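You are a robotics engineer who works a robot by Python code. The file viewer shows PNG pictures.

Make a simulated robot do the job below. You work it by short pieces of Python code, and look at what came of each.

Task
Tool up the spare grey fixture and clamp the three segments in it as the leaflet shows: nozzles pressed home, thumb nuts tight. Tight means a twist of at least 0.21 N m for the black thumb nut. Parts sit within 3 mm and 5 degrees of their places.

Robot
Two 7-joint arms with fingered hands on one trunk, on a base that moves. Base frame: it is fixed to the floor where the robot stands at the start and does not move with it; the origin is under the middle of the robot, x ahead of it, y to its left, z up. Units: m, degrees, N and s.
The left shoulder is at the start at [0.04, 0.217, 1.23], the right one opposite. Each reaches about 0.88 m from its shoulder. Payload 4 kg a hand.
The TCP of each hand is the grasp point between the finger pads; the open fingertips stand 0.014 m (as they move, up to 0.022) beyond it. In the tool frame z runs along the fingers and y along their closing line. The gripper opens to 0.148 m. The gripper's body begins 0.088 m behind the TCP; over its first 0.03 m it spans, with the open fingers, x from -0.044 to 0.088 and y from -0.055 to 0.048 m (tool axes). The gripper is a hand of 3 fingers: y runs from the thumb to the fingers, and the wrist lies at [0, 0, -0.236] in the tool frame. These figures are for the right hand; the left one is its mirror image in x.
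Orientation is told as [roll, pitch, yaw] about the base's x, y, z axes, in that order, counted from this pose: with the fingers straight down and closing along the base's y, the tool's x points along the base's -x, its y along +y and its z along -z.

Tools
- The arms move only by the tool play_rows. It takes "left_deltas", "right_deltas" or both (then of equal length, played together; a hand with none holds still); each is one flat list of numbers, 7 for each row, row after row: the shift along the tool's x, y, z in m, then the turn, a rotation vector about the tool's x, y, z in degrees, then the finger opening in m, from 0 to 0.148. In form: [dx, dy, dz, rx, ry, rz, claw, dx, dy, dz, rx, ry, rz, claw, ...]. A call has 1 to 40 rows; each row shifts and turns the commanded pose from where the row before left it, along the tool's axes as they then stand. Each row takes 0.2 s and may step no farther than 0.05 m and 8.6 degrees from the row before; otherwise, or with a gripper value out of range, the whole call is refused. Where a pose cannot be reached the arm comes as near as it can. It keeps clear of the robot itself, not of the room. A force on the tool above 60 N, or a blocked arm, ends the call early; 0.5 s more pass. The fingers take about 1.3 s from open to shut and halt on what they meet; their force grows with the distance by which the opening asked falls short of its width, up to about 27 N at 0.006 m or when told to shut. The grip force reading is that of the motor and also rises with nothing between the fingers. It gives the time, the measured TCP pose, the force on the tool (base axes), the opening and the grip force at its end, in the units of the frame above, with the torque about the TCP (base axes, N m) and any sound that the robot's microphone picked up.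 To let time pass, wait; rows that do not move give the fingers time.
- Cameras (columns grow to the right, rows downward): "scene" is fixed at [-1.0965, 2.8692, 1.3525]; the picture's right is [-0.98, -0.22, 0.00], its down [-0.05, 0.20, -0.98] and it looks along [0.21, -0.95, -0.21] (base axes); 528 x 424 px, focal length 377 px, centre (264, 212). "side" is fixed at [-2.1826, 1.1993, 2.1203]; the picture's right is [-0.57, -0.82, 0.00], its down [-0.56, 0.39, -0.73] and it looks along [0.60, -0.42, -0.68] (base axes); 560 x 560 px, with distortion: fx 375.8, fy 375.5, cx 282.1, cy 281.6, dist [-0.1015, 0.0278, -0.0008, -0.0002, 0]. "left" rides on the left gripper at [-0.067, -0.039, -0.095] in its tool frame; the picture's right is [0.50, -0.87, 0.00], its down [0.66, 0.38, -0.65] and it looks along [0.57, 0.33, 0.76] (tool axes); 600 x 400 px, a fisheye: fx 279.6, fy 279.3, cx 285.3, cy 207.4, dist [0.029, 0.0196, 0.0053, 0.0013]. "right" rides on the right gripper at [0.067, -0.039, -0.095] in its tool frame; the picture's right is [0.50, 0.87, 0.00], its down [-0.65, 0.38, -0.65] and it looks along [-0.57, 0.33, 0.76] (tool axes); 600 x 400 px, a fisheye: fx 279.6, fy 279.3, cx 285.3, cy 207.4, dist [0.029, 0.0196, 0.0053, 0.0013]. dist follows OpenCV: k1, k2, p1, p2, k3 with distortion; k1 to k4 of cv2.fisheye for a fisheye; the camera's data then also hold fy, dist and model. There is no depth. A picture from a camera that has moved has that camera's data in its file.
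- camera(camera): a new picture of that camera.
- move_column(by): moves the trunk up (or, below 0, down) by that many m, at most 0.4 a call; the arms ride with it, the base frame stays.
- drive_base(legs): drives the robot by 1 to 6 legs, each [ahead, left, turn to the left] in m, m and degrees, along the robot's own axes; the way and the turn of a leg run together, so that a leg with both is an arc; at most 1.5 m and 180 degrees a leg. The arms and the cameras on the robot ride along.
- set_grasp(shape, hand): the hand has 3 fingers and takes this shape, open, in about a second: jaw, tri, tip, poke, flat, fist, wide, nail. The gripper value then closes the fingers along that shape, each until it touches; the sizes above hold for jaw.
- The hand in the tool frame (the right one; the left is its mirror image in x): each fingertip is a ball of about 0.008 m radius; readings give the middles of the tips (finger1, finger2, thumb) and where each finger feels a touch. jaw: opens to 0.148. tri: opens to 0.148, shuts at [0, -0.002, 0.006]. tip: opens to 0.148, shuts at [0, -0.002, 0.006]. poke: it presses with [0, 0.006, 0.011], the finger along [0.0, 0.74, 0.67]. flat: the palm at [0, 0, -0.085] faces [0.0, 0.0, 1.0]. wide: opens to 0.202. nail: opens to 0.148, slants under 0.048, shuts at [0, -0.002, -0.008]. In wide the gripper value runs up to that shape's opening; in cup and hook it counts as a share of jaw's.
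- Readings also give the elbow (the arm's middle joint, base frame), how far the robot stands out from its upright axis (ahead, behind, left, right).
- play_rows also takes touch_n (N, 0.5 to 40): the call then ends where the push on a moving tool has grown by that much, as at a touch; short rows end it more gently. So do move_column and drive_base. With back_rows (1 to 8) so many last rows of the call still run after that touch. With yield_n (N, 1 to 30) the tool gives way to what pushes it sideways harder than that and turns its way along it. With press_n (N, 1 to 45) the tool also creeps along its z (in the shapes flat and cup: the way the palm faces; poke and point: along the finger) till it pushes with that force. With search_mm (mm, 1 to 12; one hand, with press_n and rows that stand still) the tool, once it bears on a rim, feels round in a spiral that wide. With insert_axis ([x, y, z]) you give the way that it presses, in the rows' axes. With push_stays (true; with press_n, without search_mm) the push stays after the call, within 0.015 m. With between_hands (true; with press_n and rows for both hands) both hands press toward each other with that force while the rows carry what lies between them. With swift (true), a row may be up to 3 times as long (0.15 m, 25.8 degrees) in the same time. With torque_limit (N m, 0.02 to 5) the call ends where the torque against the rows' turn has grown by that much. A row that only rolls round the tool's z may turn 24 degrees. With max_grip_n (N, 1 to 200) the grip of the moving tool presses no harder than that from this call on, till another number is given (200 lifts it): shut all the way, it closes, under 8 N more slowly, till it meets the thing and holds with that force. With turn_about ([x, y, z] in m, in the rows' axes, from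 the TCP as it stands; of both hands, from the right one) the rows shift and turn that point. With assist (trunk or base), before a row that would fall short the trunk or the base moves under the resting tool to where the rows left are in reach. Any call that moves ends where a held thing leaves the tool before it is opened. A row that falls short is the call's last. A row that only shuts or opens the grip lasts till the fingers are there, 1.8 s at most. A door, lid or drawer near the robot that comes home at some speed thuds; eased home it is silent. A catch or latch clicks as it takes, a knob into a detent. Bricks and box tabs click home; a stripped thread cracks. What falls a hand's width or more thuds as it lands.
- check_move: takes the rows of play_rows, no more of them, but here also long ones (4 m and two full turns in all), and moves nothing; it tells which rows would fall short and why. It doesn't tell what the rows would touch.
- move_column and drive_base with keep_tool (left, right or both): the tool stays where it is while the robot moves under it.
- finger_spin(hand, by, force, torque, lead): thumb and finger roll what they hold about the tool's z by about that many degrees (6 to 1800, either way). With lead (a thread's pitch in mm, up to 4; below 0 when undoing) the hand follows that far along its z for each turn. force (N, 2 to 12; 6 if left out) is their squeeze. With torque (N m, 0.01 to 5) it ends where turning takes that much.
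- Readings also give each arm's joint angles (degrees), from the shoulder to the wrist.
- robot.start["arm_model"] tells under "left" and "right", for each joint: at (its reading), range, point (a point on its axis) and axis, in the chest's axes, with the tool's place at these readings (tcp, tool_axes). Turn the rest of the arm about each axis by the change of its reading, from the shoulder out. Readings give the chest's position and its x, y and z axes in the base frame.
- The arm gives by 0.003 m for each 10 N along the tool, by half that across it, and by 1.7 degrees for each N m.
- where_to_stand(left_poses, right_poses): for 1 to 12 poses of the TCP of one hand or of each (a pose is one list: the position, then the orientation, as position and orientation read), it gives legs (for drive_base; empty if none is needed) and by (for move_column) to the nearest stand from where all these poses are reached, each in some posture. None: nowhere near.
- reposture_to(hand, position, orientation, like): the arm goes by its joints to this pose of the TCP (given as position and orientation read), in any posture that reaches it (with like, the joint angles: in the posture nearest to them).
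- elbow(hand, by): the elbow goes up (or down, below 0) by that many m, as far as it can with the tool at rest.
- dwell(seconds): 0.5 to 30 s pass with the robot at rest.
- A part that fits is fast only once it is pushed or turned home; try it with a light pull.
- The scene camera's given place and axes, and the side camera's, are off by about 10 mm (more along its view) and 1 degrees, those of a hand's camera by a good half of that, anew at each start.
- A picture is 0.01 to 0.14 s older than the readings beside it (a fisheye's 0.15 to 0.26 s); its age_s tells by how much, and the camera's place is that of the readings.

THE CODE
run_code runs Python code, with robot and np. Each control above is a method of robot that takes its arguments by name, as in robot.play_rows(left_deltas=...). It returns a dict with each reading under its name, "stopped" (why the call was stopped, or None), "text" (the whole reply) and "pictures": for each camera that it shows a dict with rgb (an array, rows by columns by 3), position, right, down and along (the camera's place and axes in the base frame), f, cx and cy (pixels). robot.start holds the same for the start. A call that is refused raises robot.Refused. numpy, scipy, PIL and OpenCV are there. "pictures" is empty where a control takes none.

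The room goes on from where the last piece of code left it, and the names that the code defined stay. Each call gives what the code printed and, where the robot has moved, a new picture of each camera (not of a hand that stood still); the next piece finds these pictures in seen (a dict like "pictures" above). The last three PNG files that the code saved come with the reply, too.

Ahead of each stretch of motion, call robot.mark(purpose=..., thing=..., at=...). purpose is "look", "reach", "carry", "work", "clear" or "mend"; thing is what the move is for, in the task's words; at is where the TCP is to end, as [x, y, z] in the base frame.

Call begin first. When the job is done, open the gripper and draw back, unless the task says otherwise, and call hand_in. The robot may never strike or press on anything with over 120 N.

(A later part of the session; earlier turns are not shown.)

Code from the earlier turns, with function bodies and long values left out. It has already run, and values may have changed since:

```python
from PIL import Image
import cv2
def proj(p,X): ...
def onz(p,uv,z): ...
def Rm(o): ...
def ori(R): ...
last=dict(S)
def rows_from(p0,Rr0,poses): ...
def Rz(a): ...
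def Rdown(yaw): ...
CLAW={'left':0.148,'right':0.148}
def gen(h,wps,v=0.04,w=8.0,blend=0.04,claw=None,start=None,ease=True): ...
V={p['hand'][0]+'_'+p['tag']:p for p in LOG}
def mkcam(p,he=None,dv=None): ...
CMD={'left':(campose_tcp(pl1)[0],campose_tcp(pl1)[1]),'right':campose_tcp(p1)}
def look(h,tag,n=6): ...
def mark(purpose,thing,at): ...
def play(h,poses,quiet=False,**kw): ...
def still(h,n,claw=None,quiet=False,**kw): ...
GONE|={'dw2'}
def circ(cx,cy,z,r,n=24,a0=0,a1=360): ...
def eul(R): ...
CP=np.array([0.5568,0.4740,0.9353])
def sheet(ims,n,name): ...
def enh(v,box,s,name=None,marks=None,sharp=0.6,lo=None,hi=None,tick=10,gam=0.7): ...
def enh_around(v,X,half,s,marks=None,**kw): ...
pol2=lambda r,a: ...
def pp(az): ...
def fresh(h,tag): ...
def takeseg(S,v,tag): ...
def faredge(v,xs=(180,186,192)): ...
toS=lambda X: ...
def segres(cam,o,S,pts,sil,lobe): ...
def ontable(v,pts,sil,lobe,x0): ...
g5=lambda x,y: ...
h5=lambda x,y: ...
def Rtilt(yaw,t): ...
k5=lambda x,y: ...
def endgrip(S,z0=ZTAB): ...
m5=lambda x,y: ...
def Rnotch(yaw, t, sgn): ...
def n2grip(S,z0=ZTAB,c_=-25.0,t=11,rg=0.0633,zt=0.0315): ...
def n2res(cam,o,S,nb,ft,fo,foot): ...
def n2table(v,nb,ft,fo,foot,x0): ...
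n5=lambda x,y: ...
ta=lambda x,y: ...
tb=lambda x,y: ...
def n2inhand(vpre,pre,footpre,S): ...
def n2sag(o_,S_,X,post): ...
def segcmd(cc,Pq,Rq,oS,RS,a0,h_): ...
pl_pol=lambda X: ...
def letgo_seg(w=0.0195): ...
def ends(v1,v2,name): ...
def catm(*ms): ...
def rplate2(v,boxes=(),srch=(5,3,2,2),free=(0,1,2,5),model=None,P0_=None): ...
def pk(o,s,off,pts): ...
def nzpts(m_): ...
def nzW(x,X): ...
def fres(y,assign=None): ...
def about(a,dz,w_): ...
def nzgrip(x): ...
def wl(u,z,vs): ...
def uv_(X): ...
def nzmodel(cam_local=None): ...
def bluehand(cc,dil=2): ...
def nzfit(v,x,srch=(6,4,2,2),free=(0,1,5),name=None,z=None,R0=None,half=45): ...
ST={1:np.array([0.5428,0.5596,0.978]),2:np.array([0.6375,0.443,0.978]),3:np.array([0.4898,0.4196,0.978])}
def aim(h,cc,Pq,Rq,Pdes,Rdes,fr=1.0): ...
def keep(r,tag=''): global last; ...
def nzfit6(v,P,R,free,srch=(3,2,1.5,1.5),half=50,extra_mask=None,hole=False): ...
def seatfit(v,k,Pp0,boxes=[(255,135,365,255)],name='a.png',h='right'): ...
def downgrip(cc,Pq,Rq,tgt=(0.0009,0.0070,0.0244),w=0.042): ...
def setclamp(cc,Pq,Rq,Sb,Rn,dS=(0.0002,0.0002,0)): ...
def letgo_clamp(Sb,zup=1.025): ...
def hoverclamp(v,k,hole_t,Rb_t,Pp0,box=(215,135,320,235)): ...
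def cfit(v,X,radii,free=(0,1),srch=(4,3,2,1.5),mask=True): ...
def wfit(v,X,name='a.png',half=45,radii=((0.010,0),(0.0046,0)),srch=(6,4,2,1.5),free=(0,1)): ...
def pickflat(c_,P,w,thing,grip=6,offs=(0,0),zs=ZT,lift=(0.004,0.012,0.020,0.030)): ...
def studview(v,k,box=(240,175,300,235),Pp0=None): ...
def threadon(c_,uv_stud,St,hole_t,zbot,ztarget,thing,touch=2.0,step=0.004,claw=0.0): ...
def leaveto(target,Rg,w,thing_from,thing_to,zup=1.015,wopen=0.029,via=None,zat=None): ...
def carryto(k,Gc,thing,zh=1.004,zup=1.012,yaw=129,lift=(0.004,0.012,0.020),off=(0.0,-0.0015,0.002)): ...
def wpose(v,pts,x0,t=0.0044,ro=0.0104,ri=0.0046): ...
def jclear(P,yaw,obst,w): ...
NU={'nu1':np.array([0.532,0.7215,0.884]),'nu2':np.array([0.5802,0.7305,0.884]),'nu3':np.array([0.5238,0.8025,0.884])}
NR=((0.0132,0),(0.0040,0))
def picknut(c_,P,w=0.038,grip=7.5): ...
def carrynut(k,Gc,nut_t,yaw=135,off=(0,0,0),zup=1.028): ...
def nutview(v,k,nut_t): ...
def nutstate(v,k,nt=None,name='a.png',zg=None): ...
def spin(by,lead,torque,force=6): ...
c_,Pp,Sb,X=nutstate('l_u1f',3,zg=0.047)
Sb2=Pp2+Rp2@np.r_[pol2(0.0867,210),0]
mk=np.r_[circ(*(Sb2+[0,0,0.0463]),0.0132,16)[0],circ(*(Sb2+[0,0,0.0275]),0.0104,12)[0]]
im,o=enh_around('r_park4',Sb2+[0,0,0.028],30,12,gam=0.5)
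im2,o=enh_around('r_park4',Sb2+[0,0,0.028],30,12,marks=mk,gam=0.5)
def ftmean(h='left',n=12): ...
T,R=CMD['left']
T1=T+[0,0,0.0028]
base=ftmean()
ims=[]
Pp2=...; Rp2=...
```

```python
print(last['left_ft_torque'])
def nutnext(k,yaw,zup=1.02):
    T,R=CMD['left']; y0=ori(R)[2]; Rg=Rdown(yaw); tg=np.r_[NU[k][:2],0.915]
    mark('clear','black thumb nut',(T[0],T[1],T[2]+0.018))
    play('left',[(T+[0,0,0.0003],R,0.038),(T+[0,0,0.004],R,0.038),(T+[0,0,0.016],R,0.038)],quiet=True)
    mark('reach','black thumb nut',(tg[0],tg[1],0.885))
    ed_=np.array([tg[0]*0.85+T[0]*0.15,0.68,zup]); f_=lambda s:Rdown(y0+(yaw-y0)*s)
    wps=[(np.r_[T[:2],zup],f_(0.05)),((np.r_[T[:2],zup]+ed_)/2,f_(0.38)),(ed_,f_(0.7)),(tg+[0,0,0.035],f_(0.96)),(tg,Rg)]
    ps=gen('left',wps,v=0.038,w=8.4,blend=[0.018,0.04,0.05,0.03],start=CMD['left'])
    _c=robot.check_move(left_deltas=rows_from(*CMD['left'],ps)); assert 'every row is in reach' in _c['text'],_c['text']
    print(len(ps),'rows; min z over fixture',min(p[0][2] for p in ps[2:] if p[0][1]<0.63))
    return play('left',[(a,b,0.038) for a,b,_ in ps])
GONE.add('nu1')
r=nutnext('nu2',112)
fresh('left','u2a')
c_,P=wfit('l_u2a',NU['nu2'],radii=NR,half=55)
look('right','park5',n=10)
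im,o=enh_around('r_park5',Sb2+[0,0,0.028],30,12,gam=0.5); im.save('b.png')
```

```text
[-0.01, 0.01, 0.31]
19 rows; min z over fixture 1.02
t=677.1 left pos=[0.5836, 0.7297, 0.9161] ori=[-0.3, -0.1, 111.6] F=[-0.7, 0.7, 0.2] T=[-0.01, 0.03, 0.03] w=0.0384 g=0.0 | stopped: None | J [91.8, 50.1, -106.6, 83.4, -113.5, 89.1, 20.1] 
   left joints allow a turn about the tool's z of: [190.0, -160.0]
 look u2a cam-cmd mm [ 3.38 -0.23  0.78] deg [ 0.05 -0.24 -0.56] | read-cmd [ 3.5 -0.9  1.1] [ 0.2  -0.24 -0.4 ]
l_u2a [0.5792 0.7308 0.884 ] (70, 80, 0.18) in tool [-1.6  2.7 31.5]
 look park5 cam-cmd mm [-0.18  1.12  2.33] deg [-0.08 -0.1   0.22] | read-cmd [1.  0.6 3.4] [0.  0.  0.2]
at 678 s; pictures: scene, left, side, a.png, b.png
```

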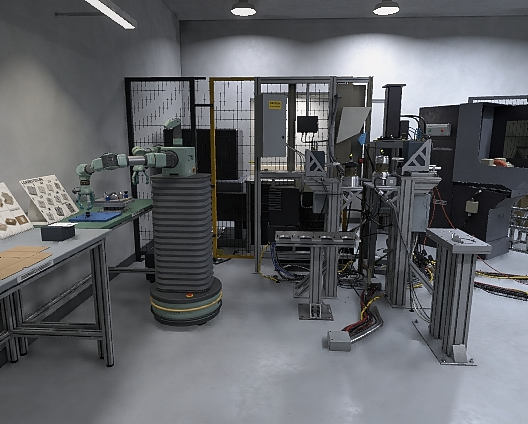

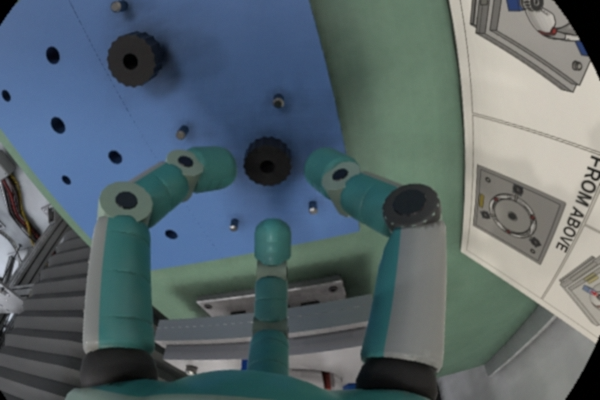

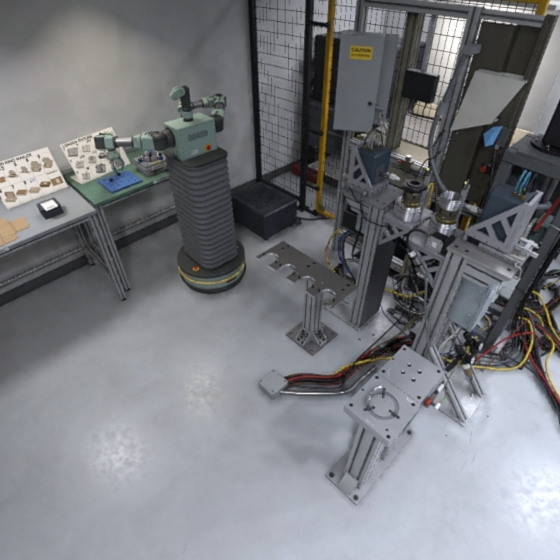

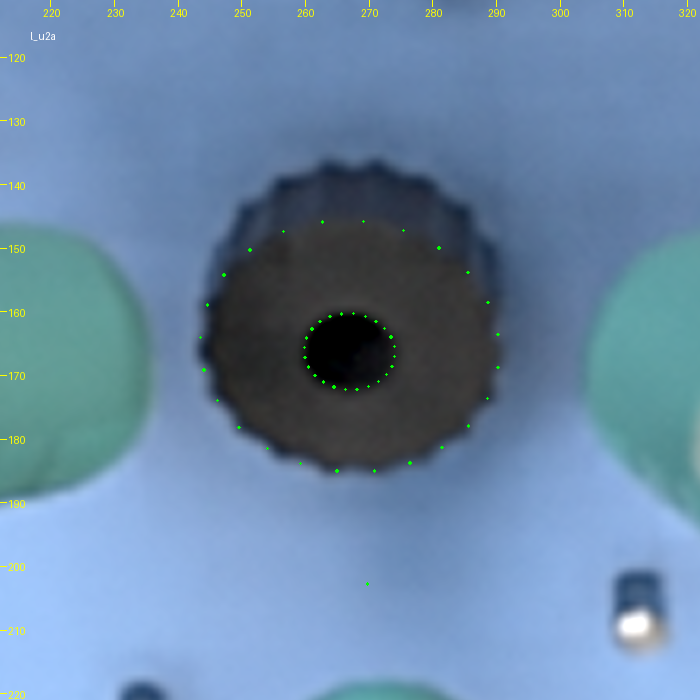

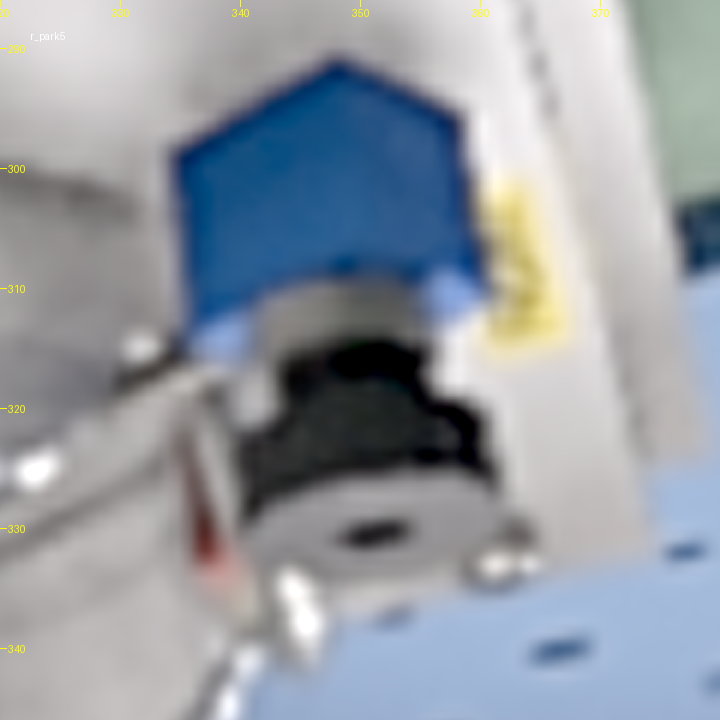

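```python
Gc=picknut(c_,P+c_['RT']@np.array([0,-0.0008,0]))
fresh('left','u2b'); print(last['left_gripper_force'],last['left_touch'])
c_,P=wfit('l_u2b',P,radii=NR,half=55)
nut_t=c_['RT'].T@(P-c_['T'])
assert last['left_gripper_force']>4 and 0.02<last['left_gripper_width']<0.027
ps=carrynut(2,Gc,nut_t,off=CMD['left'][0]-c_['T'])
r=play('left',ps)
fresh('left','u2c')
c_,Pp,Rp,St,Pn,Rn2=nutview('l_u2c',2,nut_t)
```

```text
F [-1.1, 0.0, -0.7] None
t=680.4 left pos=[0.58, 0.7299, 0.8848] ori=[-0.3, -0.1, 111.6] F=[0.0, -0.1, -0.8] T=[-0.01, -0.01, -0.01] w=0.0244 g=7.4 | stopped: None | J [88.1, 49.8, -106.2, 82.6, -114.1, 85.5, 21.4] 
   left_mean force: [-0.09, 0.19, 0.06] 
   left_touch: [[-0.0123, 0.008, 0.0054], [0.0123, 0.0074, 0.0047], [0.0, -0.0129, 0.0052]] 
   left joints allow a turn about the tool's z of: [190.0, -180.0]
[[-0.0171, 0.0106, 0.0048], [0.0188, 0.0105, 0.0048], [0.0001, -0.0181, 0.006]]
 look u2b cam-cmd mm [ 2.93 -1.83  0.74] deg [ 0.05 -0.14 -0.57] | read-cmd [ 2.01 -1.49  0.64] [ 0.2  -0.24 -0.4 ]
7.1 [[-0.0115, 0.0078, 0.0053], [0.0129, 0.0075, 0.0048], [-0.0005, -0.0124, 0.0058]]
l_u2b [0.5786 0.7298 0.884 ] (54, 58, 0.17) in tool [0.3 1.  0.7]
t=685.0 left pos=[0.6371, 0.4447, 1.0169] ori=[0.0, 0.0, 134.3] F=[0.5, 0.1, -0.7] T=[-0.03, -0.03, 0.03] w=0.0243 g=7.2 | stopped: None | J [99.3, 17.5, -99.5, 80.2, -112.2, 102.4, 65.9] 
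   left_touch: [[-0.0127, 0.008, 0.0051], [0.0119, 0.0078, 0.0041], [-0.0003, -0.0131, 0.0052]] 
   left joints allow a turn about the tool's z of: [240.0, -130.0]
 look u2c cam-cmd mm [-0.39 -1.23  0.18] deg [-0.1  -0.   -0.68] | read-cmd [ 0.6  -0.08 -0.36] [ 0.   0.  -0.7]
plate [-0.3  1.3  0.9] [0.   0.   9.04] (68, 135, 0.6)
nut in tool [0.2 0.9 0.7] (52, 65, 0.32) tilt [ 0.11  1.02 -0.  ] (55, 68, 0.31)
stud top [0.6375 0.4443 0.9786] in tool [ 0.7 -0.4 38.4] px [274.3 160.7]
at 686 s; pictures: scene, left, side, a.png
```

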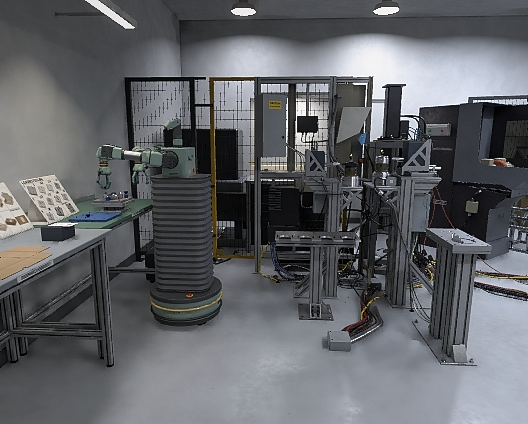

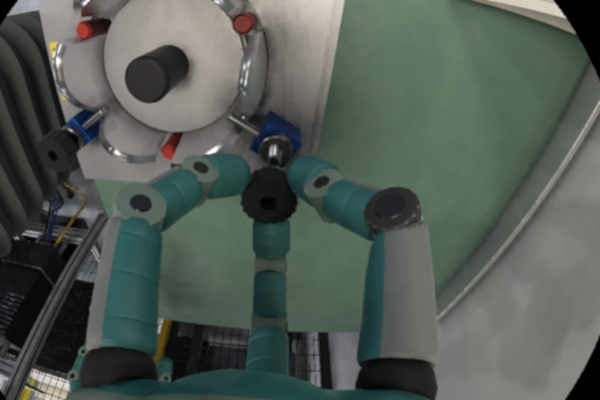

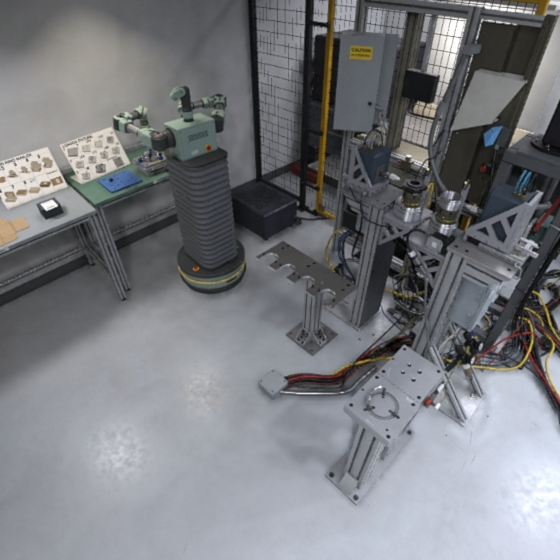

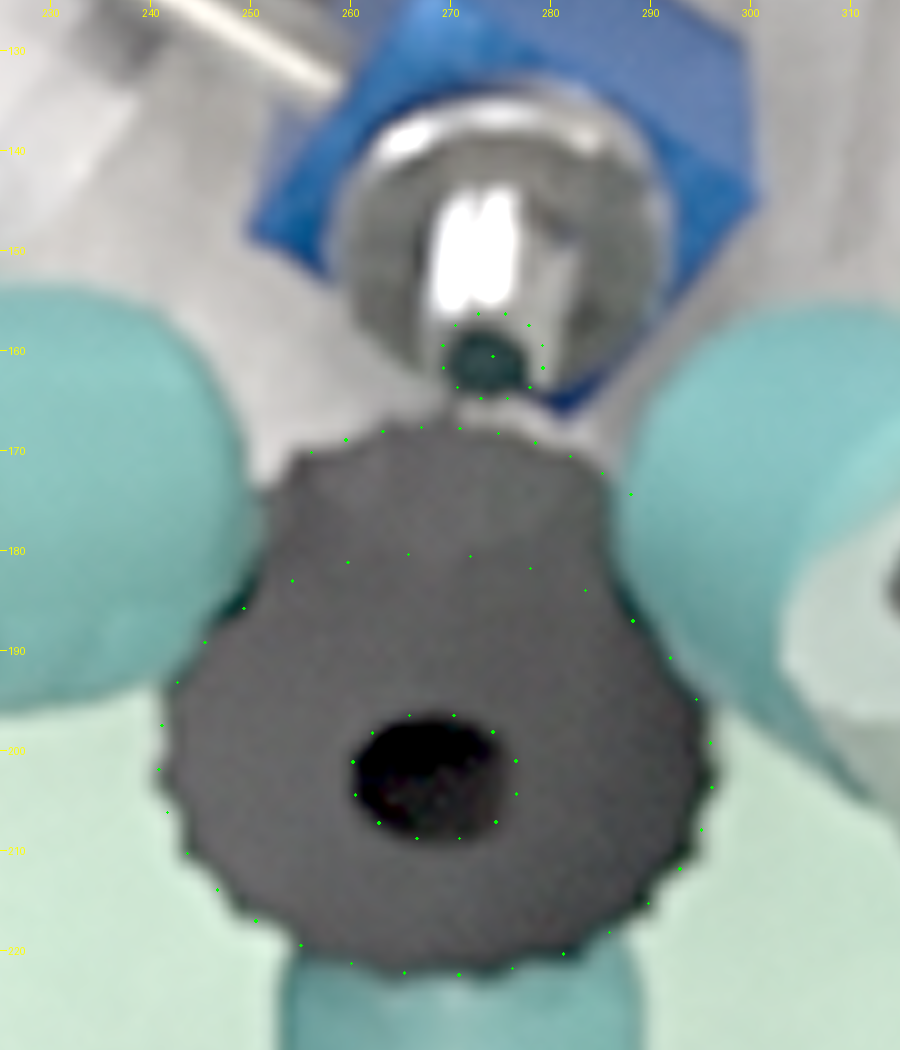

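```python
nt=c_['RT'].T@(Pn-c_['T'])
r,dd=threadon(c_,(273.8,161.2),St+[0,0,0.0003],nt[:2],nt[2]+0.0188,St[2]-0.012,'black thumb nut',touch=3.0,step=0.003)
fresh('left','u2d'); print(last['left_mean force'],last['left_touch'])
c_,Pp,Sb,X=nutstate('l_u2d',2,nt)
```

```text
stud-hole mm [  1.2   0.3 -18.7]
t=688.4 left pos=[0.6384, 0.4438, 0.9911] ori=[0.1, -0.1, 134.3] F=[-1.3, 0.8, -0.1] T=[0.03, -0.02, 0.01] w=0.0235 g=7.7 | stopped: stopped in row 6 (left hand): the force on the tool changed by as much as was asked; the commanded pose now lies on the row's line, as far along as the tool got | J [96.6, 17.4, -100.0, 79.9, -113.4, 100.1, 66.9] 
   left_touch: [[-0.0111, 0.0079, 0.0045], [0.013, 0.0094, 0.0055], [0.0002, -0.0122, 0.0061]] 
   left joints allow a turn about the tool's z of: [240.0, -130.0] 
   stopped in row 6 (left hand): the force on the tool changed by as much as was asked; the commanded pose now lies on the row's line, as far along as the tool got
sunk 0.0106 of 0.0163
 look u2d cam-cmd mm [-0.22 -1.49 -0.76] deg [-0.03 -0.   -0.79] | read-cmd [ 0.61 -1.41 -0.61] [ 0.   0.  -0.7]
[-1.17, -0.09, -0.35] [[-0.0113, 0.0083, 0.0044], [0.0124, 0.0086, 0.005], [0.0008, -0.0124, 0.0054]]
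plate [-0.4  0.4  1.6] [0. 0. 9.] (77, 129, 0.49)
nut top (on axis) above plate 54.2 mm, lateral miss 0.3 mm | assumed-z offset [-0.3 -0.3 53.9] in tool [0.2 1.4 0.3] (44, 52, 0.35)
at 689 s; pictures: scene, left, side, a.png
```

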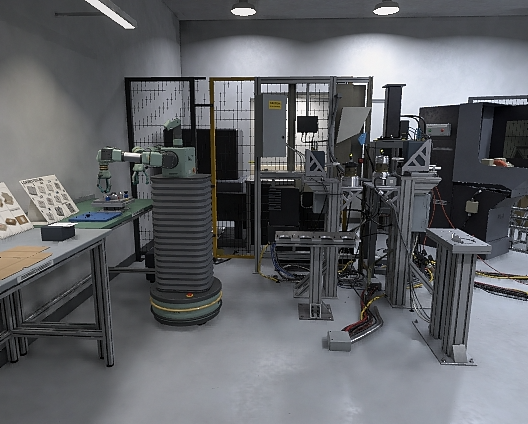

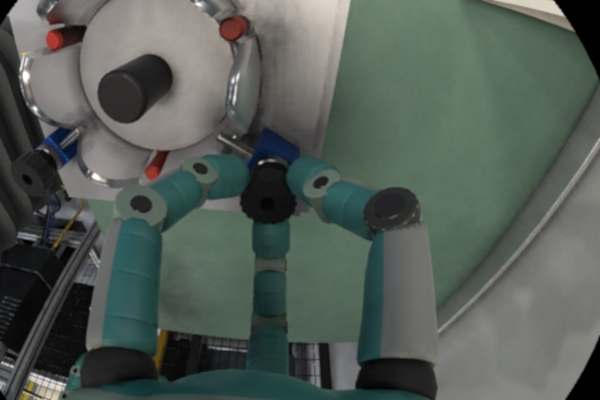

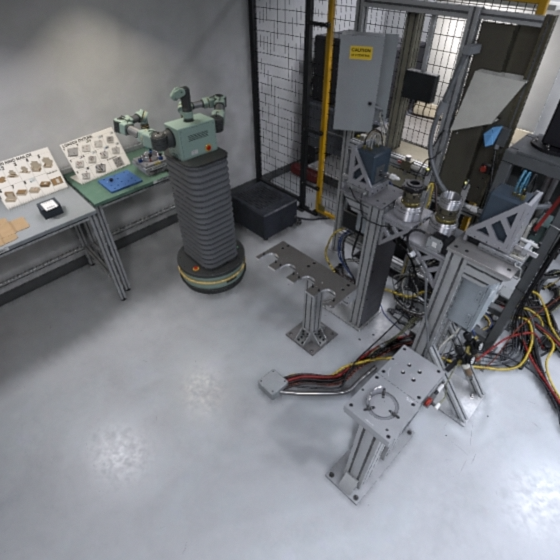

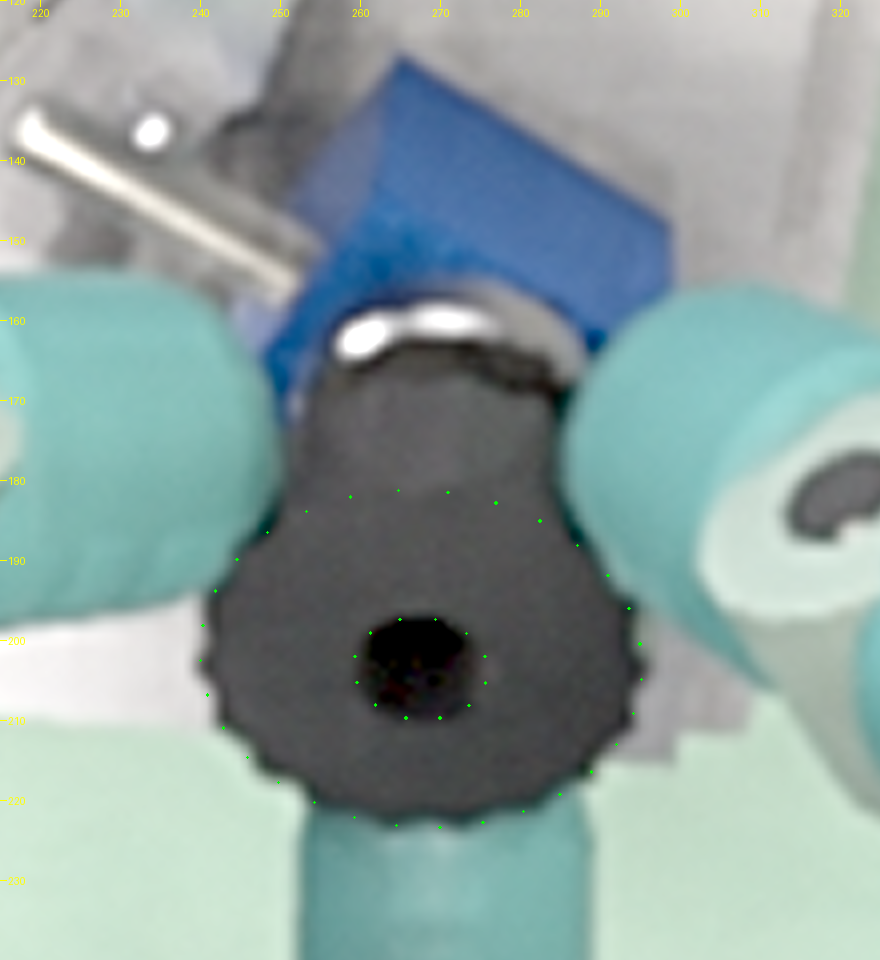

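```python
mark('work','black thumb nut',(ST[2][0],ST[2][1],0.984))
r=spin(1800,1.3,0.27)
fresh('left','u2e')
c_,Pp,Sb,X=nutstate('l_u2e',2,zg=0.0473)
cc,Pp_,Sb_,Rn_,Pq_,Rq_=seatfit('l_u2e',2,Pp,boxes=[(236,130,300,228)],name='b.png')
```

```text
time_s: 751.1
left_position: [0.6379, 0.4435, 0.9844]
left_orientation: [0.2, 0.4, -85.0]
left_wrist_force: [0.7, 0.2, 0.4]
left_mean force: [0.21, -0.03, -0.63]
left_ft_torque: [0.02, 0.0, 0.02]
left_gripper_width: 0.0342
left_gripper_force: 0.2
left_fingertips: [[-0.0226, 0.0124, 0.0062], [0.0219, 0.0125, 0.0058], [0.0004, -0.0249, 0.0055]]
left_joint angles: [105.0, 14.4, -115.9, 80.1, -96.2, 85.1, -148.3]
fingers rolled: 1120.0
strokes: 7
 look u2e cam-cmd mm [ 0.58 -1.16  0.45] deg [ 0.07  0.08 -0.02] | read-cmd [0. 0. 0.] [0. 0. 0.]
plate [0.1 0.4 0.3] [0.   0.   9.02] (73, 113, 0.32)
nut top (on axis) above plate 49.1 mm, lateral miss 0.2 mm | assumed-z offset [ 0.9  1.2 47.3] in tool [ 0.4 -0.2  0. ] (40, 73, 0.53)
plate [0.1 0.4 0.3] [0.   0.   9.01] (74, 113, 0.31)
 on plate [-0.6  0.6  0. ] [0.   0.   1.29] (148, 192, 0.22)
 free [-1.   0.2 -1. ] [0.58 0.87 0.71] (156, 195, 0.19) in tool [-0.7 -0.2 49.1]
at 752 s; pictures: scene, left, side, a.png, b.png
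```

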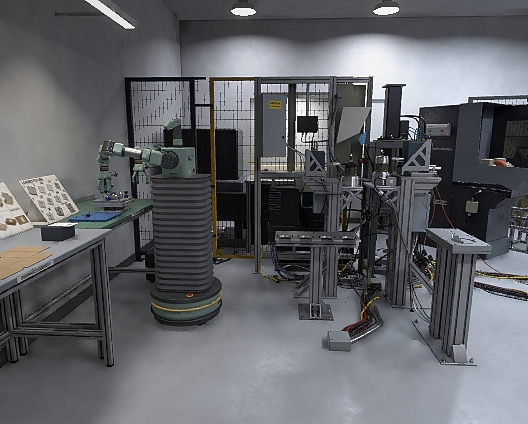

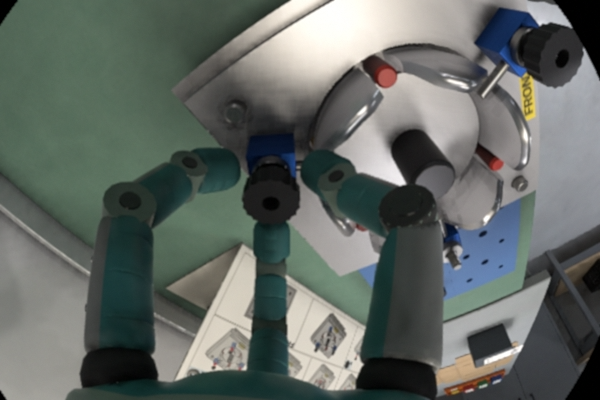

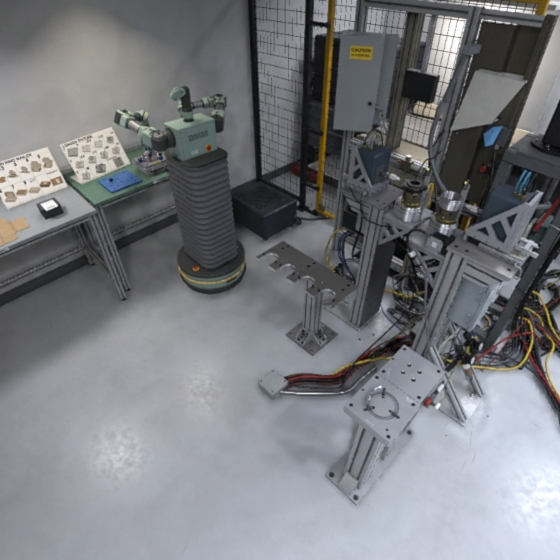

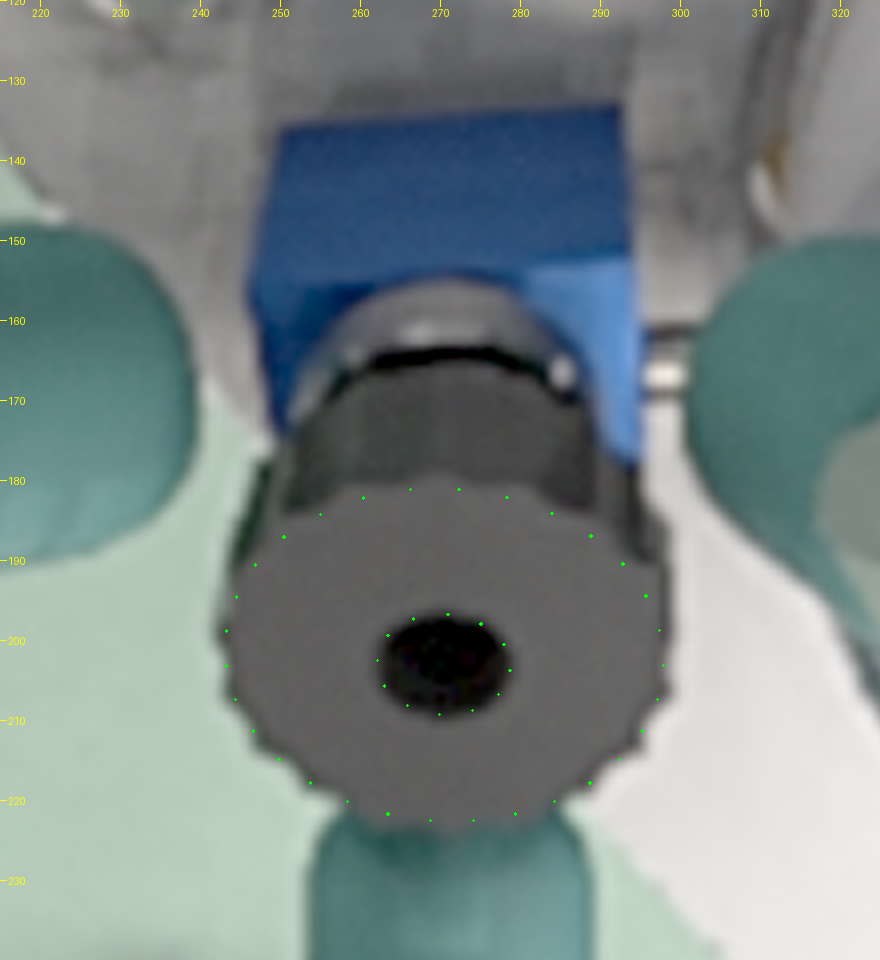

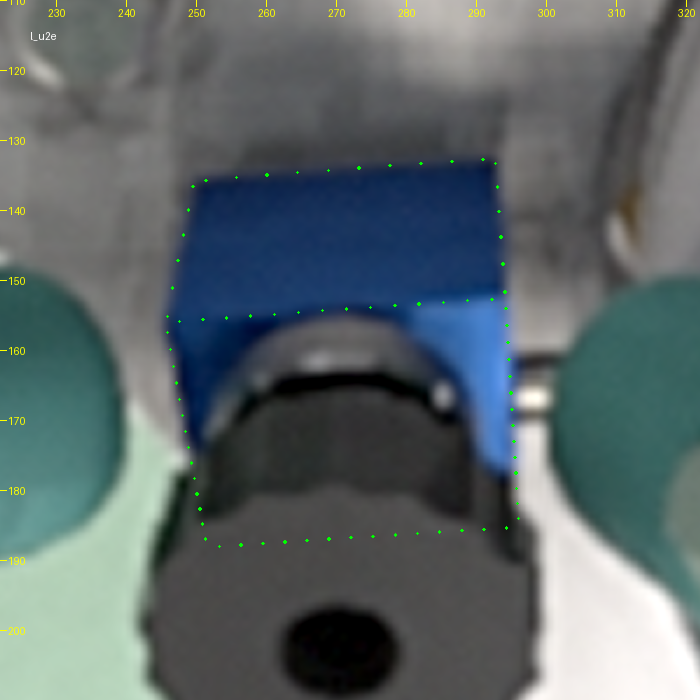

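```python
r=spin(900,0.8,0.27)
fresh('left','u2f')
c_,Pp,Sb,X=nutstate('l_u2f',2,zg=0.0473)
cc,Pp_,Sb_,Rn_,Pq_,Rq_=seatfit('l_u2f',2,Pp,boxes=[(236,130,300,228)],name='b.png')
```

```text
time_s: 806.0
left_position: [0.6398, 0.4428, 0.9816]
left_orientation: [-0.1, 0.2, -3.6]
left_wrist_force: [-0.5, -0.2, -0.5]
left_mean force: [0.53, -0.21, 0.05]
left_ft_torque: [0.01, 0.0, -0.03]
left_gripper_width: 0.032
left_gripper_force: 0.1
left_fingertips: [[-0.0207, 0.0117, 0.0059], [0.0219, 0.0125, 0.0058], [0.0004, -0.0249, 0.0055]]
left_joint angles: [103.3, 14.9, -113.6, 79.2, -98.4, 87.0, -67.9]
fingers rolled: 451.0
strokes: 6
stopped: the twist at the wrist rose to the torque asked for
 look u2f cam-cmd mm [ 0.17 -0.05  1.39] deg [-0.01  0.11  0.11] | read-cmd [ 0.2  0.1 -0.3] [0. 0. 0.]
plate [-0.3 -0.2  0.9] [0.   0.   8.99] (57, 107, 0.5)
nut top (on axis) above plate 47.9 mm, lateral miss 0.6 mm | assumed-z offset [-0.8 -0.1 47.3] in tool [ 2.7 -0.8 -2.2] (43, 72, 0.43)
plate [-0.3 -0.2  0.9] [0.   0.   8.99] (57, 107, 0.5)
 on plate [-0.3  1.1  0. ] [0.   0.   0.92] (169, 224, 0.31)
 free [-0.   1.2 -1.1] [0.69 0.87 1.01] (178, 223, 0.23) in tool [ 2.2 -1.4 45.8]
at 807 s; pictures: scene, left, side, a.png, b.png
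```

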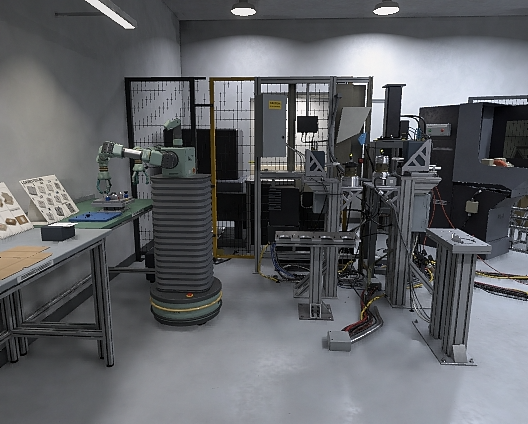

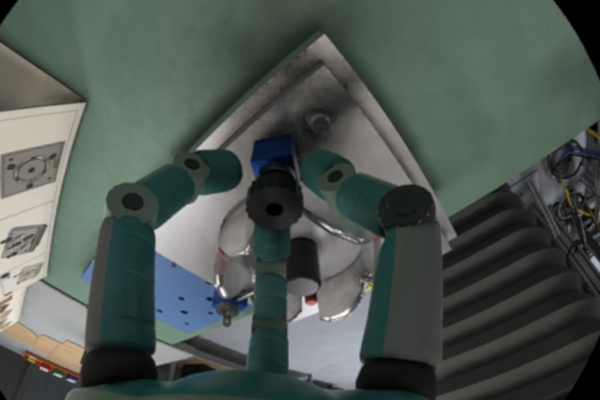

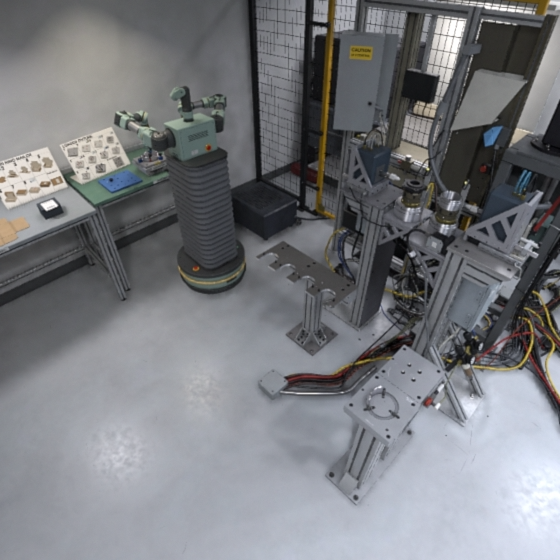

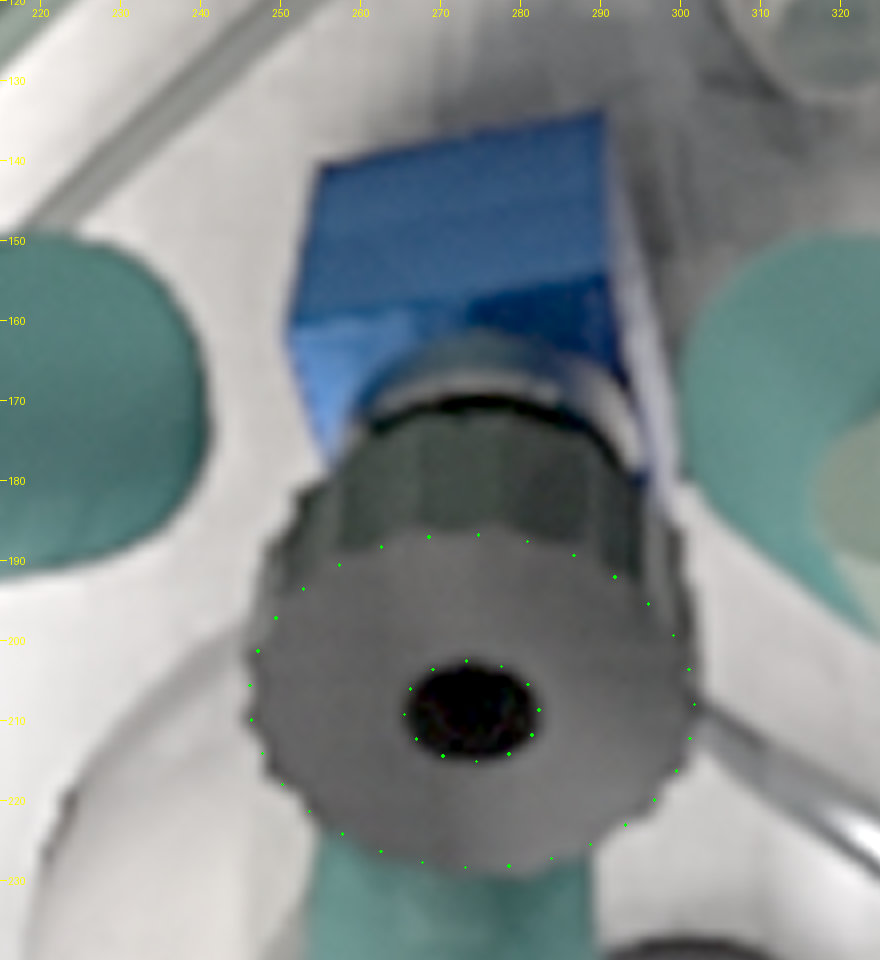

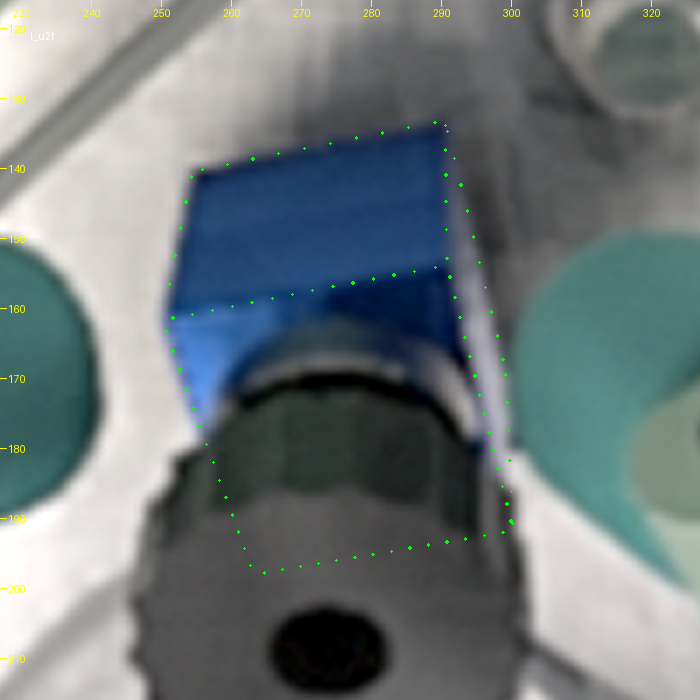

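```python
GONE.add('nu2')
r=nutnext('nu3',130)
fresh('left','u3a'); c_,P=wfit('l_u3a',NU['nu3'],radii=NR,half=55)
```

```text
18 rows; min z over fixture 1.02
t=812.6 left pos=[0.5236, 0.8027, 0.9137] ori=[0.2, 0.1, 130.0] F=[-0.4, -0.2, 0.3] T=[0.0, -0.01, 0.05] w=0.0362 g=0.0 | stopped: None | J [99.7, 60.9, -117.9, 87.9, -108.4, 83.8, 32.6] 
   left joints allow a turn about the tool's z of: [200.0, -140.0]
 look u3a cam-cmd mm [ 0.89 -0.04  0.17] deg [-0.21  0.06  0.  ] | read-cmd [-0.1  0.  -1.1] [-0.21  0.09 -0.  ]
l_u3a [0.5231 0.8034 0.884 ] (72, 80, 0.23) in tool [-1.4 -0.  30.7]
at 813 s; pictures: scene, left, side, a.png
```

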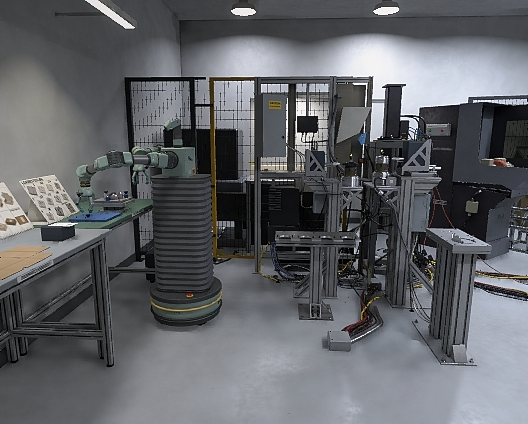

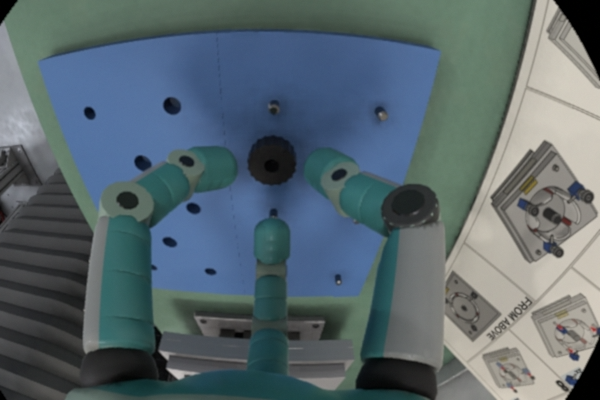

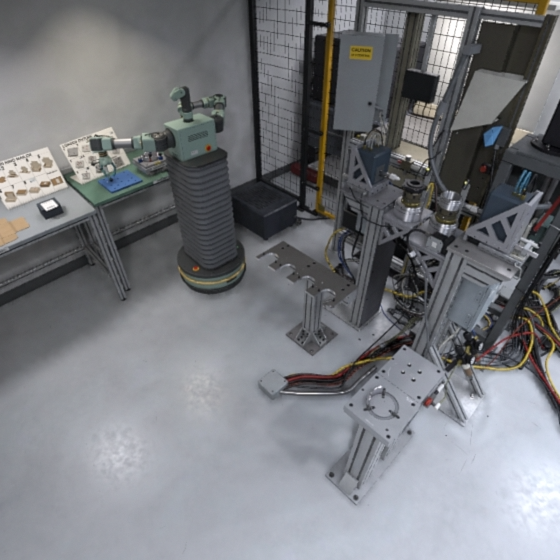

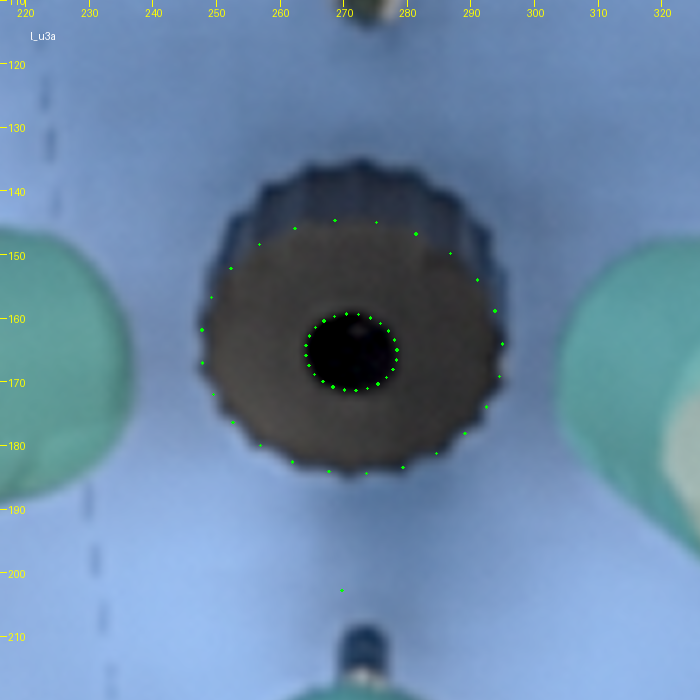

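```python
for uv in [(273,212),(274,103),(380,110),(338,277)]:
    X=onz(c_,np.array(uv,float),0.8655); print(uv,np.round(X,4),'from nut mm',np.round((X-P)[:2]*1000,1),'tool',np.round(c_['RT'].T@(X-c_['T'])*1000,1))
print(last['left_fingertips'])
enh('l_u3a',(220,80,330,260),5,'a.png',gam=0.7)
```

```text
(273, 212) [0.5316 0.7522 0.8655] from nut mm [  8.5 -51.3] tool [43.3 26.4 49.4]
(274, 103) [0.519  0.833  0.8655] from nut mm [-4.2 29.6] tool [-26.7 -15.9  49.1]
(380, 110) [0.579  0.8423 0.8655] from nut mm [55.9 38.9] tool [  4.8 -67.9  49. ]
(338, 277) [0.605  0.6813 0.8655] from nut mm [  81.9 -122.2] tool [144.8  15.7  49.6]
[[-0.0233, 0.013, 0.0067], [0.0234, 0.0137, 0.007], [-0.0006, -0.0272, 0.006]]
at 813 s; pictures: a.png
```

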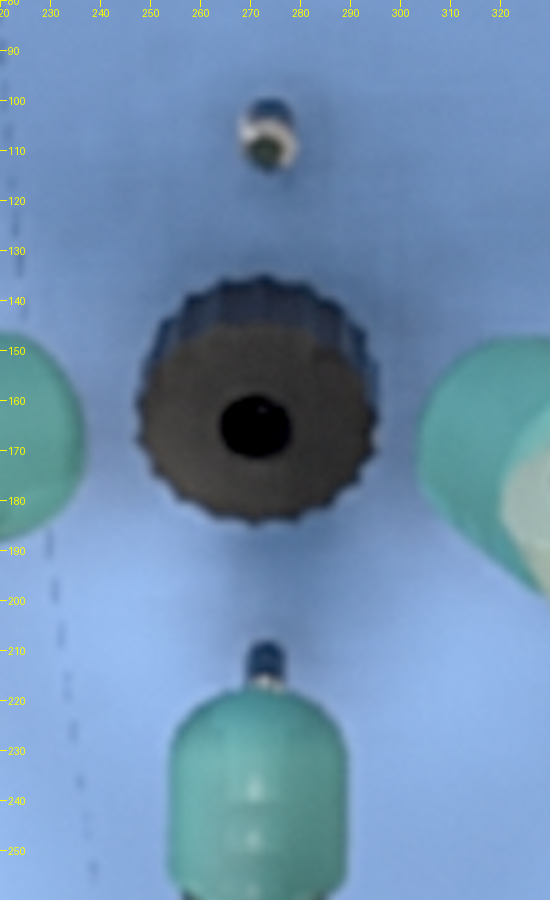

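```python
Gc=picknut(c_,P+c_['RT']@np.array([0,-0.0008,0])); fresh('left','u3b'); c_,P=wfit('l_u3b',P,radii=NR,half=55); nut_t=c_['RT'].T@(P-c_['T'])
ps=carrynut(1,Gc,nut_t,off=CMD['left'][0]-c_['T'])
for p in ps: print(np.round(p[0],4),np.round(ori(p[1]),1))
print(robot.check_move(left_deltas=rows_from(*CMD['left'],ps))['text'])
```

```text
F [0.9, -0.4, 0.7] None
t=816.0 left pos=[0.524, 0.8037, 0.8865] ori=[0.2, 0.1, 130.0] F=[0.3, 0.0, 0.6] T=[-0.02, 0.02, 0.02] w=0.0229 g=5.5 | stopped: None | J [95.5, 60.3, -117.2, 86.4, -108.2, 79.8, 33.7] 
   left_mean force: [0.13, 0.1, 0.26] 
   left_touch: [[-0.0113, 0.008, 0.0071], [0.0108, 0.0079, 0.0059], [-0.0001, -0.0133, 0.0058]] 
   left joints allow a turn about the tool's z of: [200.0, -140.0]
[[-0.0186, 0.0105, 0.0055], [0.0174, 0.0099, 0.0061], [0.0, -0.0194, 0.0054]]
 look u3b cam-cmd mm [ 0.66  0.31 -0.73] deg [-0.25  0.02 -0.13] | read-cmd [ 0.59 -0.25  1.53] [-0.21  0.09 -0.  ]
l_u3b [0.523  0.8036 0.884 ] (51, 61, 0.18) in tool [-0.3  0.9  1.3]
[0.5235 0.804  0.8901] [  0.   0. 130.]
[0.5235 0.804  0.9011] [  0.   0. 130.]
[0.5235 0.803  0.9181] [  0.   0. 130.]
[0.5237 0.7934 0.9501] [  0.   0. 130.]
[0.5244 0.7671 0.9715] [  0.    0.  130.6]
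[0.5252 0.7368 0.9871] [  0.    0.  131.1]
[0.5261 0.7062 1.0024] [  0.    0.  131.6]
[0.5275 0.6752 1.0166] [  0.    0.  132.2]
[0.5313 0.6427 1.0261] [  0.   0. 133.]
[0.5385 0.6095 1.028 ] [  0.    0.  134.3]
[0.5432 0.5762 1.0233] [  0.   0. 135.]
[0.5433 0.56   1.0179] [  0.   0. 135.]
every row is in reach
left fingertips at the last pose, as now bent (base frame): [[0.524, 0.566, 1.012], [0.548, 0.541, 1.012], [0.557, 0.574, 1.012]]
at 817 s; pictures: scene, left, side, a.png
```

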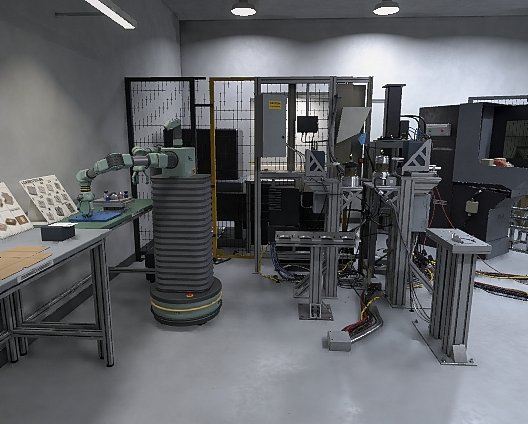

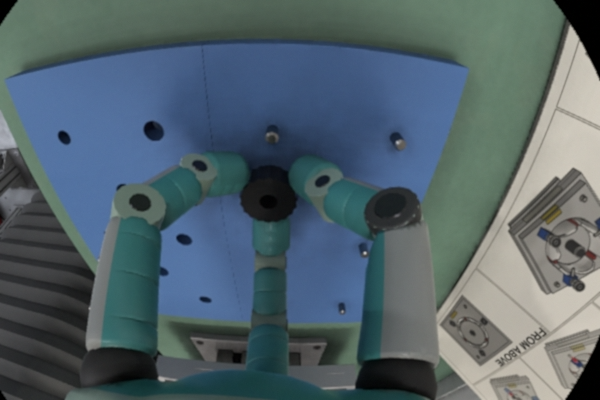

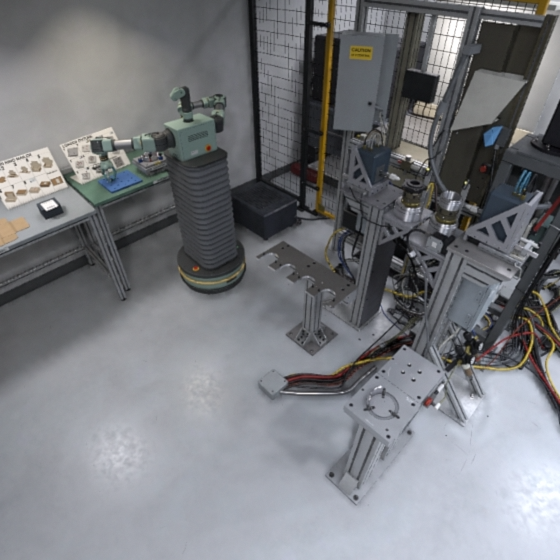

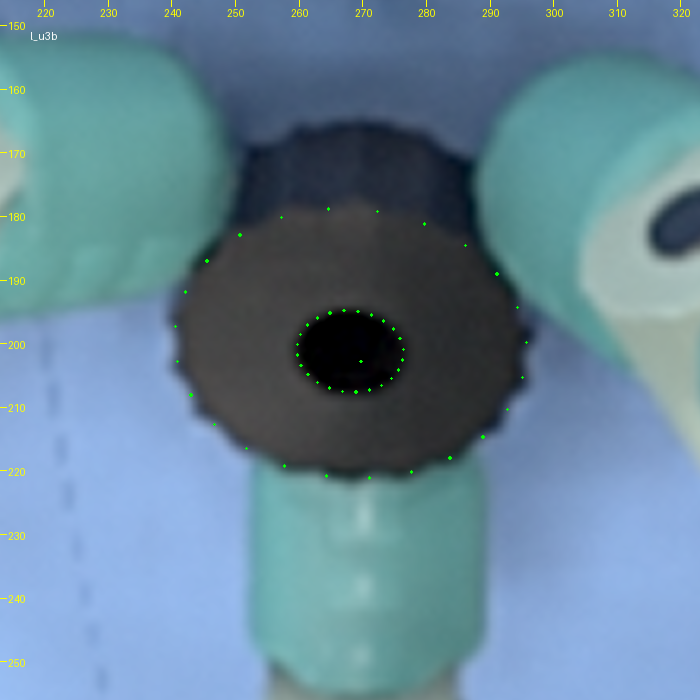

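```python
mark('carry','black thumb nut',(ST[1][0],ST[1][1],0.997))
play('left',ps); fresh('left','u3c'); c_,Pp,Rp,St,Pn,Rn2=nutview('l_u3c',1,nut_t); print(Pp,eul(Rp))
```

```text
t=819.9 left pos=[0.5436, 0.5606, 1.0189] ori=[0.1, 0.2, 135.2] F=[0.5, 0.0, -0.2] T=[0.0, -0.01, 0.01] w=0.0212 g=5.5 | stopped: None | J [106.9, 40.1, -107.9, 106.6, -108.3, 95.2, 71.9] 
   left_touch: [[-0.0121, 0.0079, 0.0059], [0.0115, 0.0082, 0.0074], [-0.0004, -0.0125, 0.006]] 
   left joints allow a turn about the tool's z of: [240.0, -130.0]
 look u3c cam-cmd mm [ 0.92  0.98 -0.73] deg [-0.33 -0.01  0.27] | read-cmd [ 0.85  1.79 -0.57] [-0.21 -0.07  0.2 ]
plate [-0.5  0.8  1.1] [0.   0.   9.08] (67, 110, 0.37)
nut in tool [-0.1  1.2  1.3] (48, 73, 0.37) tilt [1.09 0.02 0.  ] (50, 76, 0.39)
stud top [0.5426 0.5604 0.9788] in tool [-0.6  1.  38.7] px [271.  159.7]
[0.5563 0.4748 0.9364] [0.   0.   9.08]
at 820 s; pictures: scene, left, side, a.png
```

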